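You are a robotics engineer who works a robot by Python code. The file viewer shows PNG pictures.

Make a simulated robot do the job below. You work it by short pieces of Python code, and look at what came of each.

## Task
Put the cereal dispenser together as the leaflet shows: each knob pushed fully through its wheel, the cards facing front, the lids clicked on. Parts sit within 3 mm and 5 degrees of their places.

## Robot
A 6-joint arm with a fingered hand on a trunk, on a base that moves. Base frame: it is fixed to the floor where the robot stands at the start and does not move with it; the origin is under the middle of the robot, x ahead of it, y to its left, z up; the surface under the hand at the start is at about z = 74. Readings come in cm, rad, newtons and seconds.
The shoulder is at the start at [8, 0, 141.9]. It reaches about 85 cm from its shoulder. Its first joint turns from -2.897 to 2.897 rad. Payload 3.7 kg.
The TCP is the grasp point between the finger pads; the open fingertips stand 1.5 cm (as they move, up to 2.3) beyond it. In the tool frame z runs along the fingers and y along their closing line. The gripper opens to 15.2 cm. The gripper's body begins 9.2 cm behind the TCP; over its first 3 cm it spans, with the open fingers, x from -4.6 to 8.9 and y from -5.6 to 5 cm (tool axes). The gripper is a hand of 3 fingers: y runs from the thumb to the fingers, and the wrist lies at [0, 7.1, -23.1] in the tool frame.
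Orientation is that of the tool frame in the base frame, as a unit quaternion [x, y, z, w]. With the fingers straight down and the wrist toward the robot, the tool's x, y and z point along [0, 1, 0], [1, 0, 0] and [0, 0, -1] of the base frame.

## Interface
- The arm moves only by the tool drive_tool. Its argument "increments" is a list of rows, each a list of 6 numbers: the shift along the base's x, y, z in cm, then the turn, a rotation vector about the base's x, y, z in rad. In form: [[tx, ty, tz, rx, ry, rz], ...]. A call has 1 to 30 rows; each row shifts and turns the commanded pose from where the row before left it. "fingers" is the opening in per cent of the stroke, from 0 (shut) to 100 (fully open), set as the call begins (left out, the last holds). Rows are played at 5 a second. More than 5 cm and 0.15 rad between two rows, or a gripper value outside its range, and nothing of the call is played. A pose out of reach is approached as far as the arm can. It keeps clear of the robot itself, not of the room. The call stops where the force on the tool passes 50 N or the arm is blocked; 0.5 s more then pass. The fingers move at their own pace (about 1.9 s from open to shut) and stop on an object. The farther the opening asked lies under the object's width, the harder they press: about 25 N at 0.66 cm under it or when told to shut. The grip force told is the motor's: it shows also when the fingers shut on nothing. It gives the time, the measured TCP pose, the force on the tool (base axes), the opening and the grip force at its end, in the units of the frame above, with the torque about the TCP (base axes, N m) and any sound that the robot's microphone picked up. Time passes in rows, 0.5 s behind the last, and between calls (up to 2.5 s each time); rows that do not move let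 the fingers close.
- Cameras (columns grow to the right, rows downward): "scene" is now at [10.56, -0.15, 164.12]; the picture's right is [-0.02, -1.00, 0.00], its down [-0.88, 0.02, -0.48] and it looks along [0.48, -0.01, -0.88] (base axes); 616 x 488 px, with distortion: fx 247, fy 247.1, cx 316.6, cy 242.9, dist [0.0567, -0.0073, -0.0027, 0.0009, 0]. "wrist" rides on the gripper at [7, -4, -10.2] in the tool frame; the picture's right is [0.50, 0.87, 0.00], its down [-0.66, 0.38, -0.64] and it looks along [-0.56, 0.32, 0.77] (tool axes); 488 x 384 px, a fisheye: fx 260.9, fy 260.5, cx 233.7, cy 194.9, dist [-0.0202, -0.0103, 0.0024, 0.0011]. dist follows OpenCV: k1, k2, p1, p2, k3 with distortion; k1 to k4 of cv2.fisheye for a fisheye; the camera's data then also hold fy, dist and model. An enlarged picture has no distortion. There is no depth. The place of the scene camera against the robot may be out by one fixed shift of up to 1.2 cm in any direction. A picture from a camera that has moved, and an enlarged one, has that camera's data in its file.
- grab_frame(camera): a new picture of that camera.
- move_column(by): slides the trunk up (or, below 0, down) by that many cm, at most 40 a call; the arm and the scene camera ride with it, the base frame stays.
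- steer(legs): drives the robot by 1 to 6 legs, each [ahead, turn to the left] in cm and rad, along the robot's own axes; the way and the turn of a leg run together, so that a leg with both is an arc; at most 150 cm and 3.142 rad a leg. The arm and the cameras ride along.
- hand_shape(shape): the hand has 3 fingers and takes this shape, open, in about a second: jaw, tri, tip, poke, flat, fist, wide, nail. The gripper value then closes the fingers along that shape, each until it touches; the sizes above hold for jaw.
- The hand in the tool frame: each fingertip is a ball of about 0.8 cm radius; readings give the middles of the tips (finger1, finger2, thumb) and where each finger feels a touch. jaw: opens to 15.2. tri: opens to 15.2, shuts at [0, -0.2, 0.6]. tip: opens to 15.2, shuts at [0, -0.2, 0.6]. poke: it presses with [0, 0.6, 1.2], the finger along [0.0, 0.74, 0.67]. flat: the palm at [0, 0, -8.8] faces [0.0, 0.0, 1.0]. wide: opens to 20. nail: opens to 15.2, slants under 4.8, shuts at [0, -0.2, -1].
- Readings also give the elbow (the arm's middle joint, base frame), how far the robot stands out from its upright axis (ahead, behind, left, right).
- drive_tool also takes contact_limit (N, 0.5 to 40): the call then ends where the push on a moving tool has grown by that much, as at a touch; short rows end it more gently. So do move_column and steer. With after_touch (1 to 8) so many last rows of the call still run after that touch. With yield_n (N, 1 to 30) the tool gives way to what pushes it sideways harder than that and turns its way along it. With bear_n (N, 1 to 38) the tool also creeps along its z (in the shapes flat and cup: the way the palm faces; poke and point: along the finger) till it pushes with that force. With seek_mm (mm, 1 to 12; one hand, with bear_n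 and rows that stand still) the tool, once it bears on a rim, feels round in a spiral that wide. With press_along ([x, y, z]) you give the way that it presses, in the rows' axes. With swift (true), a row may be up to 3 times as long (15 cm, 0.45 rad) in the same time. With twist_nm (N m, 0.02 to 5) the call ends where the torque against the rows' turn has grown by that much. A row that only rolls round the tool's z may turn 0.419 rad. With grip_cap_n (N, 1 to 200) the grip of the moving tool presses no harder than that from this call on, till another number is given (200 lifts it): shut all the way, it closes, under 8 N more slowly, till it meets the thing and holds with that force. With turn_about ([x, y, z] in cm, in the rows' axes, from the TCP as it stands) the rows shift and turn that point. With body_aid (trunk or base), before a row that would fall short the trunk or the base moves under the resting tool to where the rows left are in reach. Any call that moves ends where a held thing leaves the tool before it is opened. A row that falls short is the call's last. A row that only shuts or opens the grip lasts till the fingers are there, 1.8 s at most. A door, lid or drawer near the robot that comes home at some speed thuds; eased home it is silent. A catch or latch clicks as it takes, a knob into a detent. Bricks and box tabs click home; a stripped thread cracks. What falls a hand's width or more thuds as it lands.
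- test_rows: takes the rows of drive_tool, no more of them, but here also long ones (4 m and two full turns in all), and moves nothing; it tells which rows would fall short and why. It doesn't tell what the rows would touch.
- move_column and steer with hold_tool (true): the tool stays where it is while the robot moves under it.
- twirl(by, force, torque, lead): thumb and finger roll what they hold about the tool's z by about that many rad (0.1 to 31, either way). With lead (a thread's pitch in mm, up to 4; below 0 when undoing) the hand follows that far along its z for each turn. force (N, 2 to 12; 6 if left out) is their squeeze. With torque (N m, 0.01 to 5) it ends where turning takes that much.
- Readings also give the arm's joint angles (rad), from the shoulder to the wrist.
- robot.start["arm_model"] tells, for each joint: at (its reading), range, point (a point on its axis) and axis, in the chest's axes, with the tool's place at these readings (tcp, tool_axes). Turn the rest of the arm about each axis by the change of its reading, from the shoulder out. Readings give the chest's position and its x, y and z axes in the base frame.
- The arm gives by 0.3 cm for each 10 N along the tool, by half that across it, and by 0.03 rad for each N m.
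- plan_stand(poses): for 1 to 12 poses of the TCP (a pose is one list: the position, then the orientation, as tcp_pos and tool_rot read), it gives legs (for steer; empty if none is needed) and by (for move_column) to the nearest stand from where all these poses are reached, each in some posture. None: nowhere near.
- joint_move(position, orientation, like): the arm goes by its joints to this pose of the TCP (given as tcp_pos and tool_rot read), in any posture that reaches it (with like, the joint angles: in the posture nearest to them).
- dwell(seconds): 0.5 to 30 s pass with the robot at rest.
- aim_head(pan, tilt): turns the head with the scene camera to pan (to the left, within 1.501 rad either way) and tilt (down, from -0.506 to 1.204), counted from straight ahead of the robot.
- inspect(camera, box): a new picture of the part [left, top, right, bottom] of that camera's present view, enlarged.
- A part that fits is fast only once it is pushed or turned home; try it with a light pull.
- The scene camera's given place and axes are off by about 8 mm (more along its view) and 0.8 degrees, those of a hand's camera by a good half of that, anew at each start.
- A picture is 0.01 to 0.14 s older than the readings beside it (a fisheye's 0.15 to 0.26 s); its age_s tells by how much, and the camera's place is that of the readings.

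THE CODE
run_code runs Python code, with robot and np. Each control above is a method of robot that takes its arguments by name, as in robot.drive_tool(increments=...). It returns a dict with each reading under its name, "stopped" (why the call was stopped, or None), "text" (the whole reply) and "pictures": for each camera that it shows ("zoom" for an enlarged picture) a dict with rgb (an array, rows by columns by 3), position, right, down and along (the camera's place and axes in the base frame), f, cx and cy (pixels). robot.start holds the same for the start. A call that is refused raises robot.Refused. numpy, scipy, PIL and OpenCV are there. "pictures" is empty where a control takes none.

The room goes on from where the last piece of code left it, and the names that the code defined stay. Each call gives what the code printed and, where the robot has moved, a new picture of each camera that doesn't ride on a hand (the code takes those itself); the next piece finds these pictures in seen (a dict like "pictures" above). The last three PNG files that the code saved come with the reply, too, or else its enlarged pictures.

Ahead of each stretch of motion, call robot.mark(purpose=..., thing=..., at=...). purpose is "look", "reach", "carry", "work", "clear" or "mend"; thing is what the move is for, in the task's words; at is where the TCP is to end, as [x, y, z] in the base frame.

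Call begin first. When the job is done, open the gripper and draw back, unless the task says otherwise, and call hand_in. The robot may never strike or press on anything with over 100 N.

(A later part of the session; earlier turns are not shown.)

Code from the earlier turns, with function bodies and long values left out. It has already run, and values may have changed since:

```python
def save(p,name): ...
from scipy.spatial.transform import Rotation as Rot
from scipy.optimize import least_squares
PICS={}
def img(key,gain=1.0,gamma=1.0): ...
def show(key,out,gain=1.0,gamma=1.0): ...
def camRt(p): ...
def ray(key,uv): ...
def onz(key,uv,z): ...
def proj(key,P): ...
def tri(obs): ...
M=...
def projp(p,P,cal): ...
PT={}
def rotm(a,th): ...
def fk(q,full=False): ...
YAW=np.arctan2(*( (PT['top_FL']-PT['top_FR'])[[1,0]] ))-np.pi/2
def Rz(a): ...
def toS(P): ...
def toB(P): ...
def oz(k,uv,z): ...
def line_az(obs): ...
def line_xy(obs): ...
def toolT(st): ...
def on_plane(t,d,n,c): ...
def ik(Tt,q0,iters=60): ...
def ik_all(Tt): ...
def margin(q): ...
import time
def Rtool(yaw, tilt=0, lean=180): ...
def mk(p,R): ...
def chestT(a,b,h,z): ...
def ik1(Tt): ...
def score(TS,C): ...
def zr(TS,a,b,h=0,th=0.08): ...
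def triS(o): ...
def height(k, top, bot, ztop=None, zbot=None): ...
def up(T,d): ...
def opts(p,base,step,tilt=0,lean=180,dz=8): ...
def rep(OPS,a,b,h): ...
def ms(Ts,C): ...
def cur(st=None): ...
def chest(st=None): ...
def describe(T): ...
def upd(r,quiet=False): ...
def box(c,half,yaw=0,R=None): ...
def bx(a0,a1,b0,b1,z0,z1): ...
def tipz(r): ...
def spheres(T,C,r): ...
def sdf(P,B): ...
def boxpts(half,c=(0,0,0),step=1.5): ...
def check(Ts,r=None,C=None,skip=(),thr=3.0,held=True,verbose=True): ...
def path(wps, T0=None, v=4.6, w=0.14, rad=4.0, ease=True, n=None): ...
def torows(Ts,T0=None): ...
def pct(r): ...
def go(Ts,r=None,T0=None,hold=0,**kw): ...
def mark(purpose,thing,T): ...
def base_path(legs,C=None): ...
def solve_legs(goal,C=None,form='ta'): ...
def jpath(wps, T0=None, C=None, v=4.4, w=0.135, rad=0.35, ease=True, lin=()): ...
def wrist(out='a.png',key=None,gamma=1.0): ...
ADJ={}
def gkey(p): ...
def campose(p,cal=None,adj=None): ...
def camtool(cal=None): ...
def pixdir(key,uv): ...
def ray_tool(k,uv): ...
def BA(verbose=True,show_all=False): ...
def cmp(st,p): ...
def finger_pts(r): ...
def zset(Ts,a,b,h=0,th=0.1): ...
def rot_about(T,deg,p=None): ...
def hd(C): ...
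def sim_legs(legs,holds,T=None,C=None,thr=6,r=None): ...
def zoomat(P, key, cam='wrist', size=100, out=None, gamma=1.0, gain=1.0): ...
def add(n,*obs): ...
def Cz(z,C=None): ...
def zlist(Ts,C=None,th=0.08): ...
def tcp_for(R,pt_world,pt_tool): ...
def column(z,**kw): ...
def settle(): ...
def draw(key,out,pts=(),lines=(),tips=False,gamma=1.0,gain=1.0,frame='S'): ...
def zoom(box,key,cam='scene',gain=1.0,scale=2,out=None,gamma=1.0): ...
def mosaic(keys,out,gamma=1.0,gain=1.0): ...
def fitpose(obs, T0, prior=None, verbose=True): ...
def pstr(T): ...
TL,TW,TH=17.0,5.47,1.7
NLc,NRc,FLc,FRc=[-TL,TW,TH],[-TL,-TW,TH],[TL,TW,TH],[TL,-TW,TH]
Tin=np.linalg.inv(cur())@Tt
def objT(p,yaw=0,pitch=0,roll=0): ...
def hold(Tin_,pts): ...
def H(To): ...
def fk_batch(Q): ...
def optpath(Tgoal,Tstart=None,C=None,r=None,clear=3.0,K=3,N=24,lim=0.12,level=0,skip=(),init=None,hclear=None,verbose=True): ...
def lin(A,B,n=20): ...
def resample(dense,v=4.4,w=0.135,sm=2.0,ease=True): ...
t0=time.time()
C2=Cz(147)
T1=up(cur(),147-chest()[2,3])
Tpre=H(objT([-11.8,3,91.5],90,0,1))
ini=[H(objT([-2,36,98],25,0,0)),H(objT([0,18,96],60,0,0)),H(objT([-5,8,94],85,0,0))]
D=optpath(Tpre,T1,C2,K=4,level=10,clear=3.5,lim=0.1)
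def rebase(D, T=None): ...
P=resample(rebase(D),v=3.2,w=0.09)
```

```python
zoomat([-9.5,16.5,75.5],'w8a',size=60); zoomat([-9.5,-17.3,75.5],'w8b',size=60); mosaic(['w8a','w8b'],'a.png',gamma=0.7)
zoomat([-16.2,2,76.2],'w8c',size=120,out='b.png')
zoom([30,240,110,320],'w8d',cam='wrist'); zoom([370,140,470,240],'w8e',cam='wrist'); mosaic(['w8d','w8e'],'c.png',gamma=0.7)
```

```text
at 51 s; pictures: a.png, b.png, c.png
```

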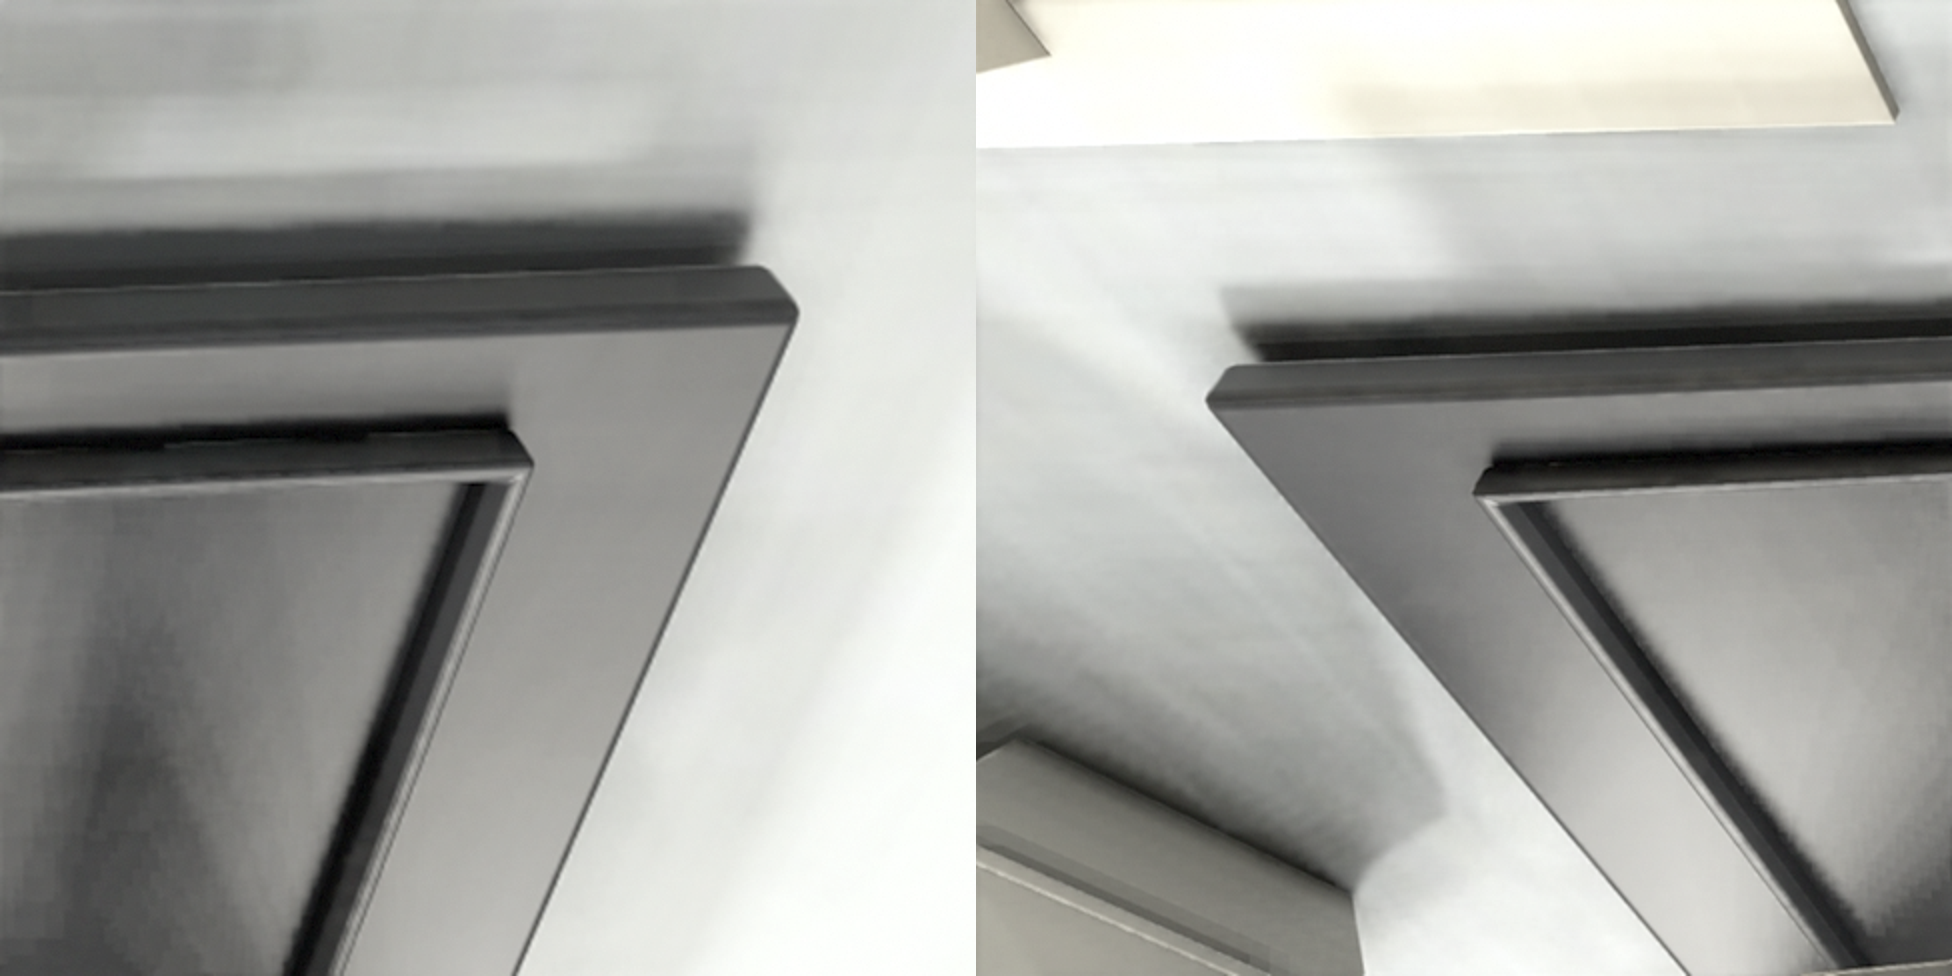

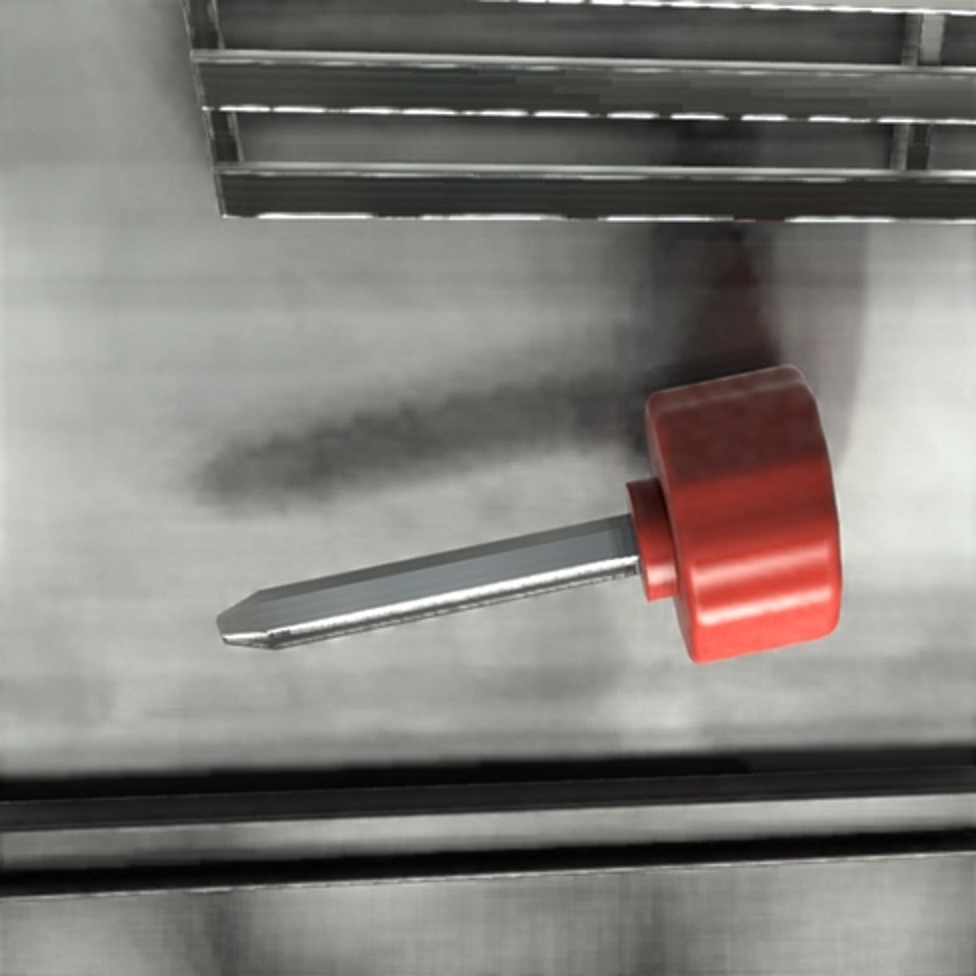

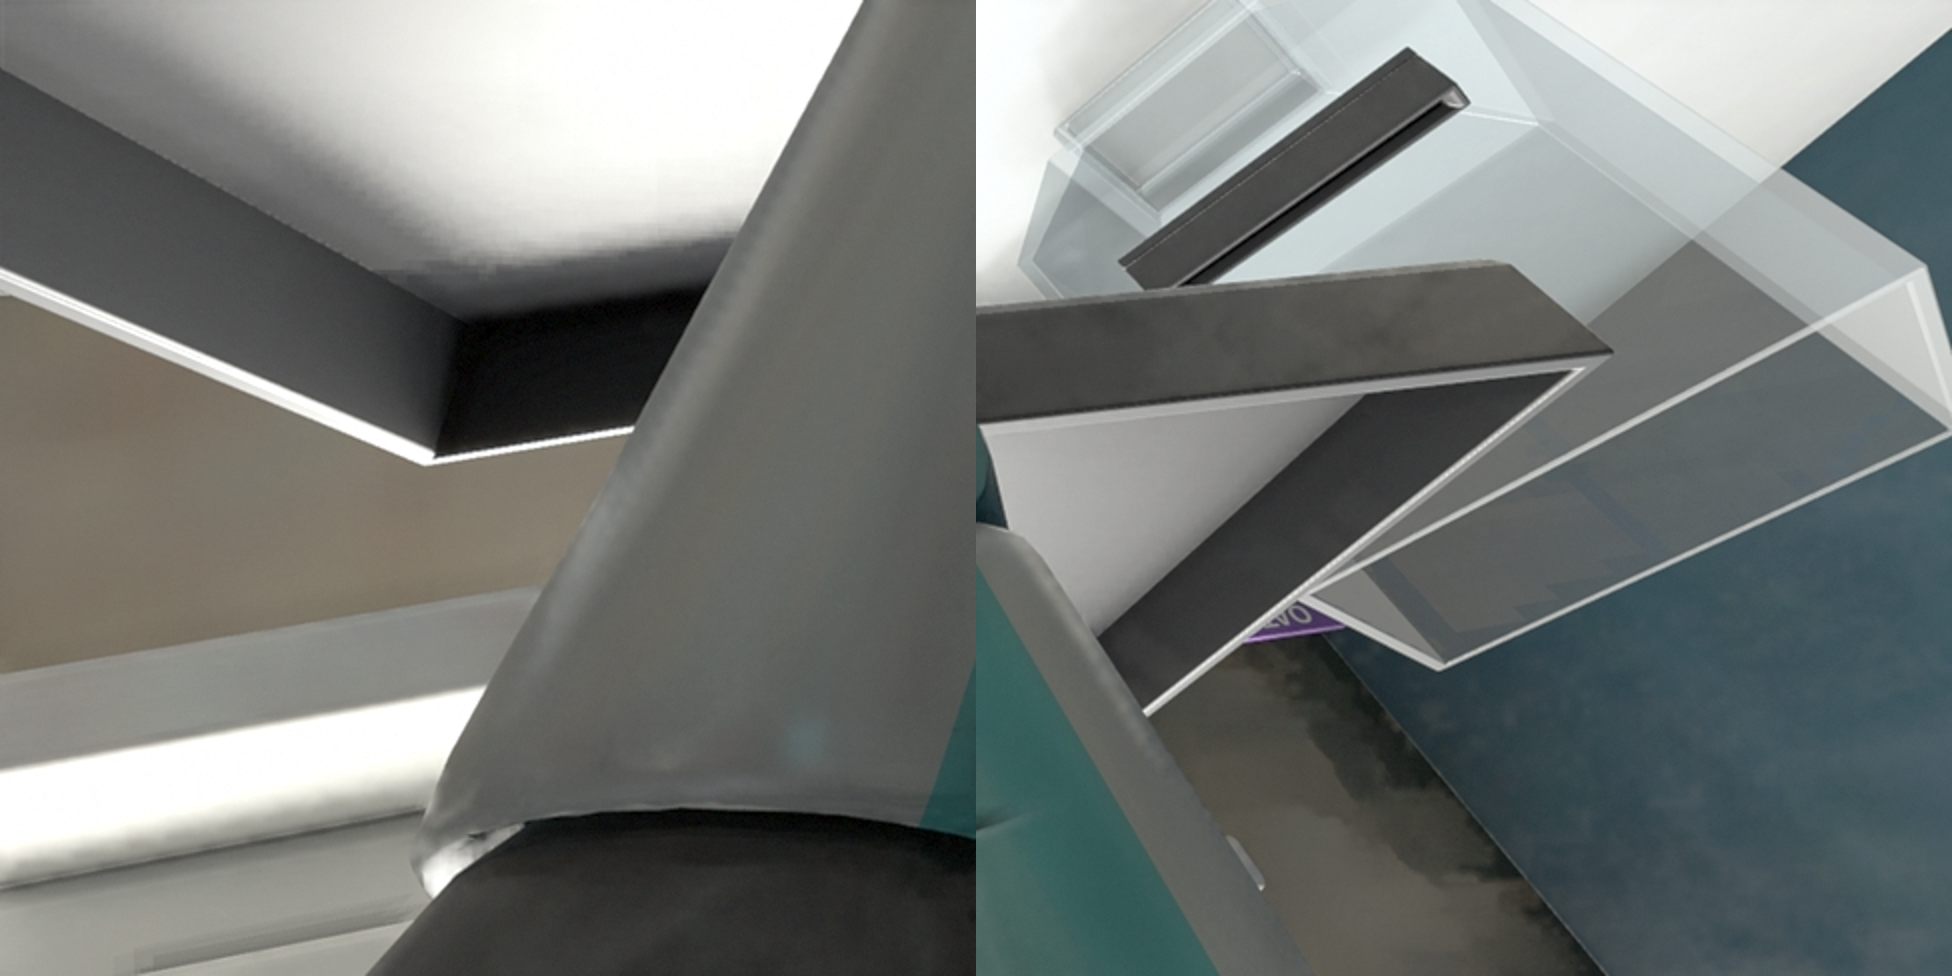

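```python
add('rim_FL',('w8a',(528,468))); add('rim_FR',('w8b',(503,495))); add('base_FL',('w8a',(795,318))); add('base_FR',('w8b',(234,404))); add('foot',('w8b',(919,120)))
add('grille_BR',('w8c',(221,216))); add('k1tip',('w8c',(220,630))); add('h1b',('w8e',(951,267))); add('h1d',('w8e',(463,670))); add('hold_b',('w8e',(493,100)))
for n,uv in {'top_BL':(352,60),'top_BR':(1217,363),'top_FR':(1186,615),'hL_BL':(418,184),'hL_BR':(526,223),'hL_FL':(386,276),'k2tip':(748,105),'l2a':(812,125),'l2b':(1018,201),'l1b':(583,30),'leafTL':(1087,755),'h1c':(105,201)}.items(): add(n,('s8a',uv))
BA()
for n in ['rim_FL','rim_FR','base_FL','base_FR','top_FL','top_FR','hL_FL','hL_BR','grille_BR','k1tip']: print(n,toS(PT[n]))
zr_=toS(PT['rim_FL'])[2]
print('rim outer',oz('w8a',(534,464),zr_),oz('w8b',(498,492),zr_),'inner',oz('w8a',(507,483),zr_),oz('w8b',(533,502),zr_))
print('rim left inner line',oz('w8a',(330,970),zr_),'right inner',oz('w8b',(890,960),zr_))
print('rim h',height('w8a',(534,464),(512,430),ztop=zr_),height('w8a',(507,483),(484,483),ztop=zr_))
print('rim back',oz('w0d',(722,298),zr_),oz('w0d',(307,540),zr_),oz('w3c',(880,545),zr_))
obs=[('w8d',(425,465),NRc),('w8e',(637,352),FLc),('w8e',(171,714),(FLc,FRc)),('w8e',(5,421),(FLc,NLc)),('w8d',(633,433),(NRc,FRc)),('w8d',(0,281),(NRc,NLc)),
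('s8a',(190,466),FLc),('s8a',(274,245),FRc),('s8a',(1104,541),NRc)]
Tt=fitpose(obs,cur()@Tin)
```

```text
top_BL [ 7.764 19.411 86.66 ] [0.7, 3.7, 0.9, 0.2]
h1b [-14.976  32.687  89.869] [3.5, 3.0, 2.2, 0.1, 4.0]
hold_b [-13.944  30.732  82.621] [2.9, 2.3, 7.5]
{'wrist': array([-0.003,  0.007,  0.004, -0.433,  0.024,  0.576]), 'scene': array([ 0.002, -0.008,  0.004, -0.029, -0.467, -1.071])} cost 62.6
sd [0.001 0.002 0.002 0.044 0.191 0.223 0.002 0.002 0.002 0.161 0.207 0.319]
scene [ 10.55  -0.17 164.15] [-0.186  0.227  0.034] [-0.004 -0.009 -0.003]
scene [ 10.56  -0.15 164.12] [0.145 0.279 0.057] [-0.001  0.013  0.062]
scene [ 22.15  27.41 164.15] [ 0.168 -0.503 -0.143] [-0.002  0.002 -0.034]
scene [ 22.17  27.38 169.19] [ 0.077 -0.022  0.05 ] [ 0.007 -0.005 -0.016]
wrist [ 35.98   2.57 101.42] [-0.573  0.064  0.12 ] [ 0.028 -0.028  0.029]
wrist [ 39.3   48.34 116.05] [-0.355 -0.568 -0.815] [-0.04   0.011  0.013]
wrist [ 53.66  17.72 108.58] [0.802 0.053 0.013] [-0.003  0.066 -0.075]
wrist [ 59.04  56.98 108.3 ] [-0.269 -0.299  0.661] [-0.014 -0.023  0.042]
wrist [71.47 58.36 89.42] [-0.18  -0.713 -0.281] [ 0.028 -0.022 -0.022]
rim_FL [-10.103  16.88   75.458]
rim_FR [-10.213 -17.718  75.459]
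base_FL [-11.16   19.426  74.855]
base_FR [-11.293 -20.272  74.846]
top_FL [-4.804 19.499 86.662]
top_FR [ -4.881 -20.425  86.668]
hL_FL [-2.768 14.657 86.664]
hL_BR [ 2.354  9.398 86.667]
grille_BR [-20.712  -2.171  74.831]
k1tip [-15.262  -3.304  75.75 ]
rim outer [-10.144  16.923  75.458] [-10.276 -17.741  75.458] inner [-9.957 16.719 75.458] [-10.104 -17.437  75.458]
rim left inner line [-4.099 16.74  75.458] right inner [ -1.164 -17.203  75.458]
rim h (array([-10.144,  16.923,  75.458]), np.float64(74.9053512326606)) (array([-9.957, 16.719, 75.458]), np.float64(75.27524837662648))
rim back [ 1.414 16.985 75.458] [  1.56  -17.925  75.458] [  1.461 -18.146  75.458]
fit p=[-11.88   2.9   91.36] yaw=90.18 pitch=0.45 roll=0.22 res [0.9, 1.4, 1.8, 1.0, 2.3, 2.0, 1.8, 4.3, 1.6] sd deg [0.09 0.15 0.13] cm [0.02 0.04 0.01]
at 51 s; pictures: none, as the robot has not moved
```

```python
M['hold_b']=M['hold_b'][:2]; M['h1b']=[o for o in M['h1b'] if o[0]!='w8e']
BA(verbose=False)
for n in ['rim_FL','rim_FR','base_FL','top_FL','top_FR','tray_NL','grille_BR','k1tip']: print(n,toS(PT[n]))
zr_=toS(PT['rim_FL'])[2]
A_,B_=oz('w8a',(534,464),zr_),oz('w8b',(498,492),zr_); print(A_,B_)
Tt=fitpose(obs,cur()@Tin); Tin=np.linalg.inv(cur())@Tt; hold(Tin,boxpts([TL,TW,0.85],[0,0,0.85]))
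yw=np.degrees(np.arctan2(*(A_-B_)[[1,0]])); mid=(A_+B_)/2; print(yw,mid)
Tho=H(objT([mid[0]+5.8,mid[1],zr_+0.55],yw,0,0.5))
C2=Cz(139); T1=up(cur(),-8)
check([up(cur(),-d) for d in np.linspace(0,8,5)],C=[Cz(147-d) for d in np.linspace(0,8,5)])
Dt=lin(T1,H(objT([-7.2,0.2,79.5],yw,0,0.5)))+lin(H(objT([-7.2,0.2,79.5],yw,0,0.5)),Tho)[1:]
P=resample(Dt,v=2,w=0.05,sm=1.5); check(P,C=C2,thr=2.5)
```

```text
{'wrist': array([-0.003,  0.008,  0.003, -0.438,  0.001,  0.572]), 'scene': array([ 0.003, -0.008,  0.003, -0.069, -0.409, -1.019])} cost 44.9
sd [0.001 0.002 0.002 0.044 0.19  0.223 0.002 0.002 0.002 0.161 0.208 0.319]
rim_FL [-10.127  16.899  75.491]
rim_FR [-10.189 -17.687  75.492]
base_FL [-11.188  19.44   74.89 ]
top_FL [-4.811 19.519 86.647]
top_FR [ -4.852 -20.395  86.654]
tray_NL [-25.152  55.936  75.582]
grille_BR [-20.7    -2.164  74.848]
k1tip [-15.249  -3.288  75.767]
[-10.17   16.944  75.491] [-10.249 -17.712  75.491]
fit p=[-11.91   2.93  91.38] yaw=90.25 pitch=0.47 roll=0.14 res [0.9, 1.3, 1.8, 0.9, 2.3, 1.9, 1.3, 4.3, 1.7] sd deg [0.09 0.15 0.13] cm [0.02 0.04 0.01]
89.86924379322585 [-10.209  -0.384  75.491]
n=5 min margin 0.26 at 0 q=[ 0.865  0.142  0.     1.697 -0.454 -1.751 -1.593] maxjump 0.00 end q=[ 0.865  0.142  0.     1.697 -0.454 -1.751 -1.593] clear: {'top*': (1.56, 'held', 3)}
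n=8 min margin 0.28 at 0 q=[ 0.867  0.165  0.     1.644 -0.451 -1.725 -1.582] maxjump 0.12 end q=[ 0.863  0.436  0.     0.978 -0.451 -1.379 -1.405] clear: {'top*': (1.48, 'held', 0), 'prop*': (2.25, 'held', 2), 'k1': (0.8, 'fing2', 5), 'k1*': (1.63, 'held', 4), 'top': (1.75, 'fing1', 7), 'base*': (0.89, 'held', 7), 'table*': (1.99, 'held', 7), 'base': (1.28, 'fing2', 7), 'back*': (1.89, 'held', 7), 'table': (2.38, 'fing2', 7)}
at 51 s; pictures: none, as the robot has not moved
```

```python
mark('carry','tray',Tho)
r=column(139)
Wm=H(objT([-6.3,0.0,80.2],yw,0,0.5))
P=resample(lin(cur(),Wm)+lin(Wm,Tho)[1:],v=2,w=0.05,sm=1.5); check(P,thr=2.0)
r=go(P,hold=2)
zoomat([-9.5,16.5,76],'w9a',size=70); zoom([0,160,70,230],'w9b',cam='wrist'); mosaic(['w9a','w9b'],'a.png',gamma=0.6)
zoomat([-6,14,76],'s9a',cam='scene',size=50,out='b.png',gamma=0.6); zoomat([-6,-15,76],'s9b',cam='scene',size=55,out='c.png',gamma=0.6)
```

```text
t=52.0 p=[-17.73   2.6   85.31] psi=62.4 tilt=16.0 lean=-138 F=[ 0.4  0.1 -2.2] M=[-0.02  0.1   0.  ] w=0.14 g=25.1 stop=None
   q [0.874, 0.147, 0.0, 1.689, -0.447, -1.745, -1.597] base [-57.9  15.9 139. ] 24.7 tips [[0.6, 0.29, 0.35], [-1.01, 0.58, 0.6], [0.0, -0.57, 0.57]] ['touch: [-, [-0.62, 0.41, 0.52], -]', 'stops so far: 1']
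n=8 min margin 0.28 at 0 q=[ 0.873  0.174  0.     1.637 -0.445 -1.724 -1.586] maxjump 0.12 end q=[ 0.865  0.437  0.     0.974 -0.451 -1.377 -1.406] clear: {'top*': (1.31, 'held', 0), 'top': (1.63, 'fing1', 6), 'k1': (1.22, 'fing2', 5), 'base': (1.28, 'fing2', 7), 'base*': (0.89, 'held', 7), 'table*': (1.99, 'held', 7), 'back*': (1.89, 'held', 7)}
t=54.2 p=[-10.39  -0.7   77.91] psi=61.8 tilt=15.7 lean=-136 F=[ 0.  -0.1 -2.2] M=[-0.03  0.13  0.02] w=0.14 g=25.0 stop=None
   q [0.869, 0.438, 0.0, 0.97, -0.45, -1.375, -1.408] base [-57.9  15.9 139. ] 24.7 tips [[0.6, 0.29, 0.35], [-1.01, 0.58, 0.6], [0.0, -0.57, 0.57]] ['mean force: [0.13, 0.32, -2.4]', 'touch: [-, [-0.64, 0.41, 0.44], -]', "joints allow a turn about the tool's z of: [0.698, -1.222]", 'stops so far: 1']
at 54 s; pictures: scene, a.png, b.png, c.png
```

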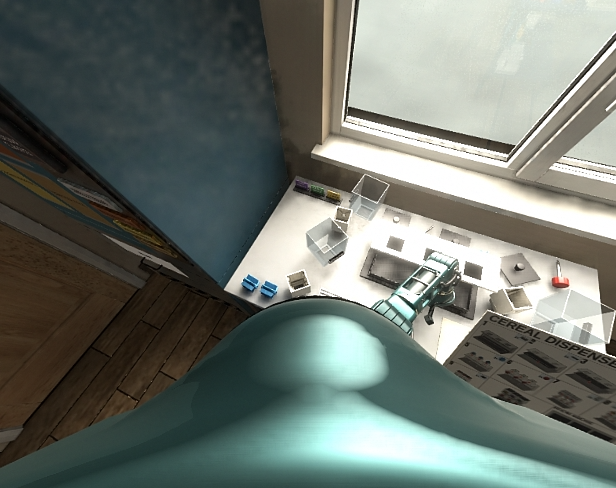

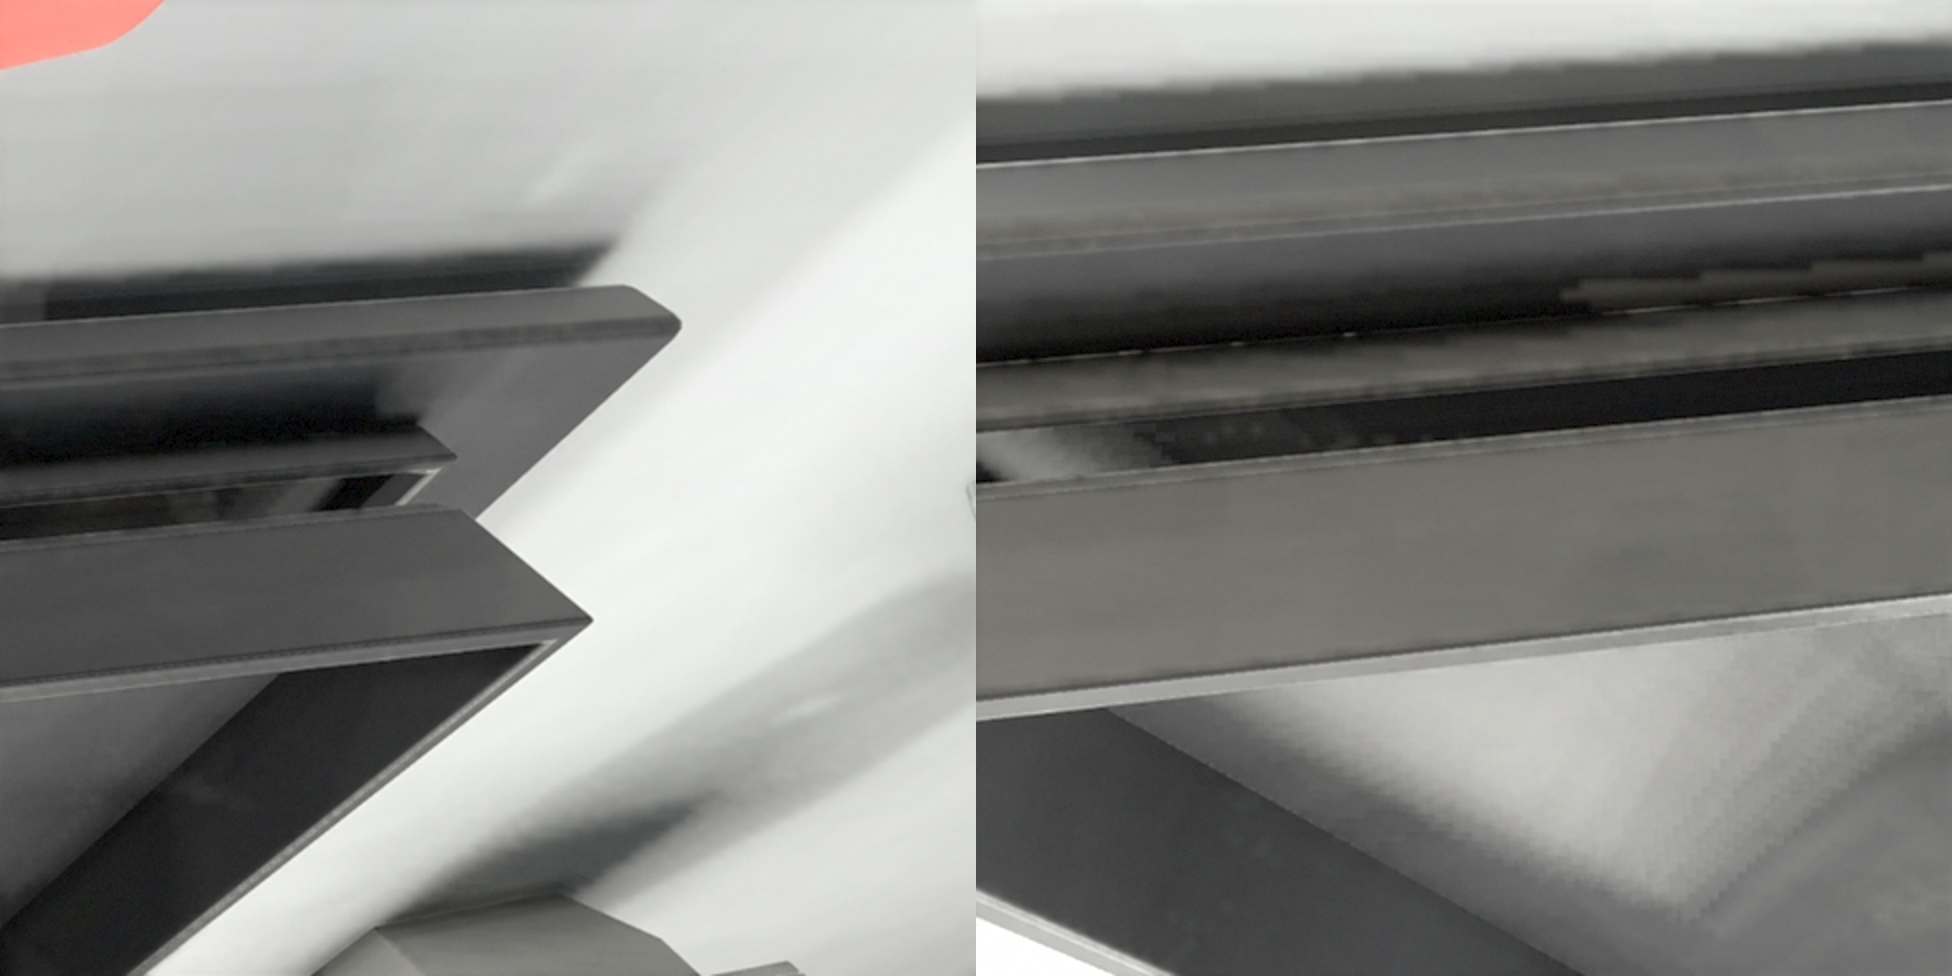

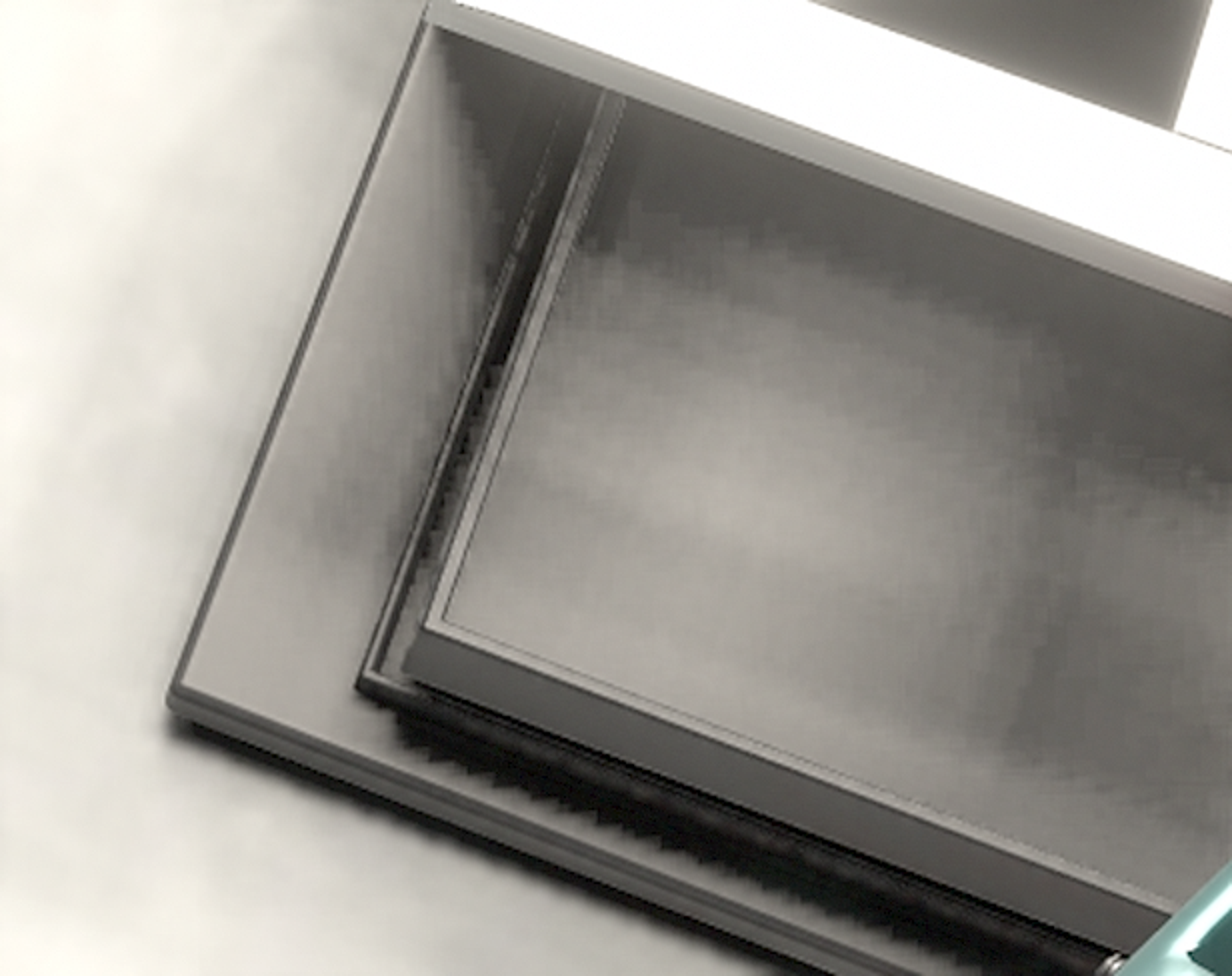

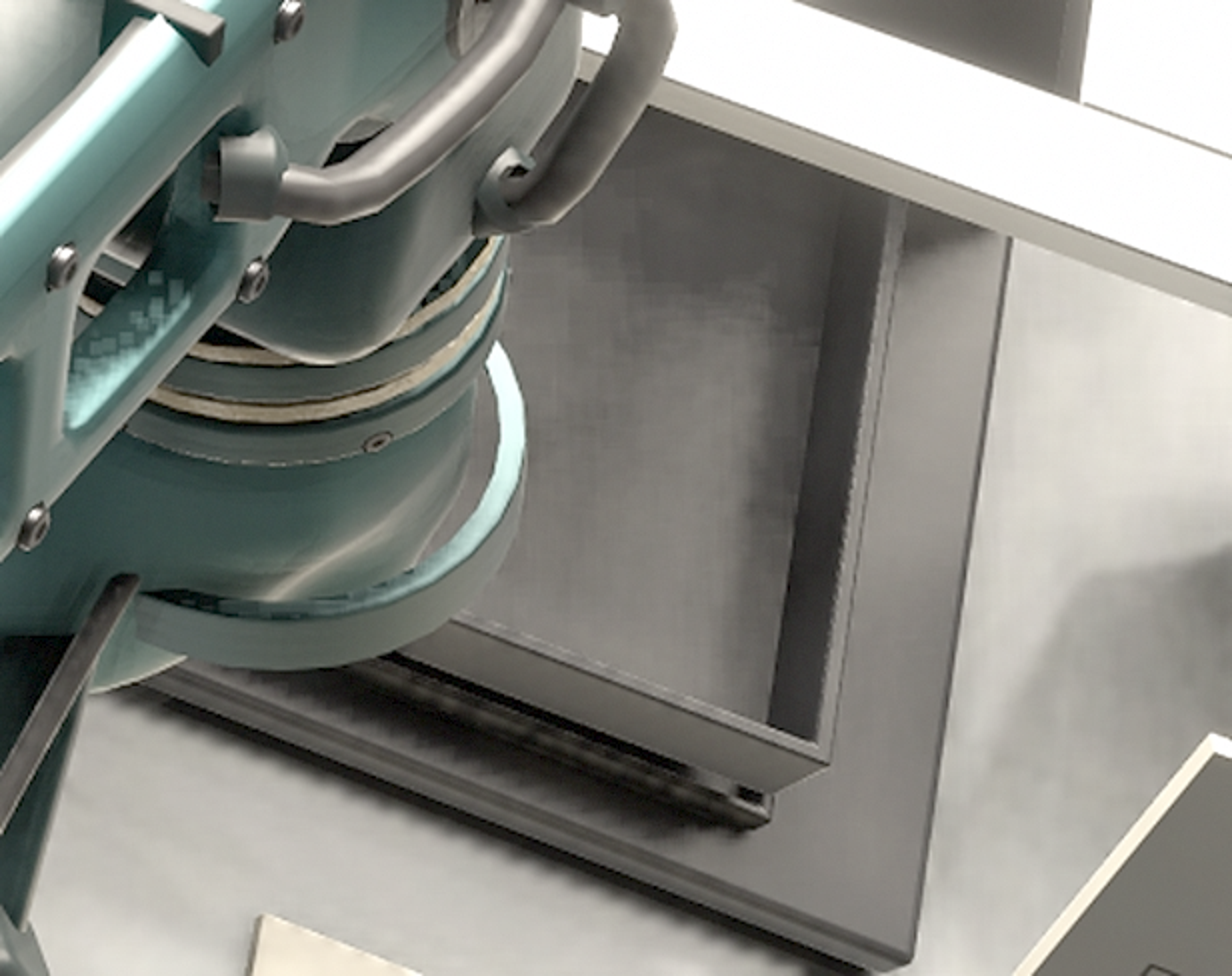

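```python
def localize(obs,sig=(0.002,0.08),verbose=True):
    g=gkey(PICS[obs[0][0]])
    def errs():
        out=[]
        for k,uv,m in obs:
            m=np.array(m,float); u=proj(k,toB(m))
            if m.ndim==1: out.append(u-uv)
            else:
                d=u[1]-u[0]; d/=np.linalg.norm(d); out.append(np.array([d[0]*(uv[1]-u[0][1])-d[1]*(uv[0]-u[0][0])]))
        return out
    def f(x):
        ADJ[g]=x; return np.r_[np.concatenate(errs())/2.5,x[:3]/sig[0],x[3:]/sig[1]]
    s=least_squares(f,np.zeros(6),x_scale=[.002]*3+[.1]*3); ADJ[g]=s.x
    if verbose: print('loc',g[0],(s.x[:3]@Rz(YAW))*1000,s.x[3:]@Rz(YAW),[round(float(np.linalg.norm(e)),1) for e in errs()])
RFL,RFR=A_,B_
localize([('w9a',(457,457),RFL),('w9a',(0,490),(RFL,RFR)),('w9a',(681,325),toS(PT['base_FL'])),('w9b',(0,415),(RFL,RFR)),('w9b',(976,333),(RFL,RFR))])
localize([('s9a',(360,676),RFL),('s9b',(770,818),RFR),('s9a',(172,692),toS(PT['base_FL'])),('s9b',(912,955),toS(PT['base_FR']))])
obs=[('w9a',(592,620),FLc),('w9a',(0,680),(FLc,NLc)),('w9a',(145,976),(FLc,FRc)),('w9b',(0,699),(FLc,NLc)),('w9b',(976,595),(FLc,NLc)),('w9b',(170,976),(NLc,NRc)),('s9a',(424,627),FLc),('s9b',(831,764),NLc),('s9a',(602,92),(FLc,FRc)),('s9b',(907,205),(NLc,NRc))]
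obs=[o for o in obs if o[1]!=(170,976)]
Tt=fitpose(obs,cur()@Tin); print('predicted',pstr(cur()@Tin)); print('goal',mid+[5.8,0,0],yw)
print((Tt@np.array([FLc+[1],NLc+[1]]).T).T)
```

```text
loc wrist [-1.433 -0.646 -0.242] [ 0.092 -0.032  0.   ] [3.5, 3.4, 1.0, 1.5, 1.8]
loc scene [ 0.893 -0.14  -0.883] [ 0.04  -0.032 -0.089] [2.7, 1.2, 5.0, 2.0]
fit p=[-4.51 -0.51 76.07] yaw=90.14 pitch=-0.17 roll=0.36 res [3.0, 3.3, 1.9, 0.3, 4.2, 6.2, 7.2, 1.9, 3.3] sd deg [0.07 0.23 0.08] cm [0.02 0.01 0.02]
predicted p=[-4.46 -0.48 75.96] yaw=89.73 pitch=-0.09 roll=0.61
goal [-4.409 -0.384 75.491] 89.86924379322585
[[-10.013  16.477  77.857   1.   ]
 [ -9.933 -17.523  77.756   1.   ]]
at 54 s; pictures: none, as the robot has not moved
```

```python
Tin=np.linalg.inv(cur())@Tt; hold(Tin,boxpts([TL,TW,0.85],[0,0,0.85]))
G1=H(objT([-4.39,-0.39,75.75],yw+0.05,0,0.5)); G2=H(objT([-4.39,-0.39,74.9],yw+0.05,0,0.5))
P=[G1]+lin(G1,G2,5)[1:]
mark('carry','tray',G2)
r=go(P,contact_limit=4); r=upd(robot.dwell(seconds=0.6)); print(pstr(cur()@Tin))
zoomat([-9.5,16.5,76],'w10a',size=70); zoom([0,160,70,230],'w10b',cam='wrist'); mosaic(['w10a','w10b'],'a.png',gamma=0.6)
zoomat([-6,14,76],'s10a',cam='scene',size=50,out='b.png',gamma=0.6); zoomat([-6,-15,76],'s10b',cam='scene',size=55,out='c.png',gamma=0.6)
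```

```text
t=55.8 p=[-10.2   -0.47  77.29] psi=61.8 tilt=15.7 lean=-136 F=[ 0.2 -1.  -1.2] M=[-0.01  0.12 -0.05] w=0.17 g=25.1 stop=stopped in row 5: the force on the tool changed by as much as was asked; the commanded pose now lies on the row's line, as far along as the tool got
   q [0.864, 0.45, 0.0, 0.929, -0.454, -1.349, -1.389] base [-57.9  15.9 139. ] 24.7 tips [[0.6, 0.29, 0.35], [-1.01, 0.58, 0.6], [0.0, -0.57, 0.57]] ['touch: [-, [-0.6, 0.4, 0.46], -]', "joints allow a turn about the tool's z of: [0.698, -1.222]", 'stops so far: 1', "stopped in row 5: the force on the tool changed by as much as was asked; the commanded pose now lies on the row's line, as far along as the tool got"]
t=56.4 p=[-10.2   -0.47  77.29] psi=61.8 tilt=15.7 lean=-136 F=[ 0.2 -0.9 -1.8] M=[0.03 0.15 0.02] w=0.17 g=25.3 stop=None
   q [0.864, 0.45, 0.0, 0.927, -0.454, -1.349, -1.388] base [-57.9  15.9 139. ] 24.7 tips [[0.6, 0.29, 0.35], [-1.01, 0.58, 0.6], [0.0, -0.57, 0.57]] ['mean force: [0.01, -0.03, -2.25]', 'touch: [-, [-0.63, 0.48, 0.55], -]', 'stops so far: 1']
p=[-4.32 -0.28 75.45] yaw=90.14 pitch=-0.17 roll=0.36
at 56 s; pictures: scene, a.png, b.png, c.png
```

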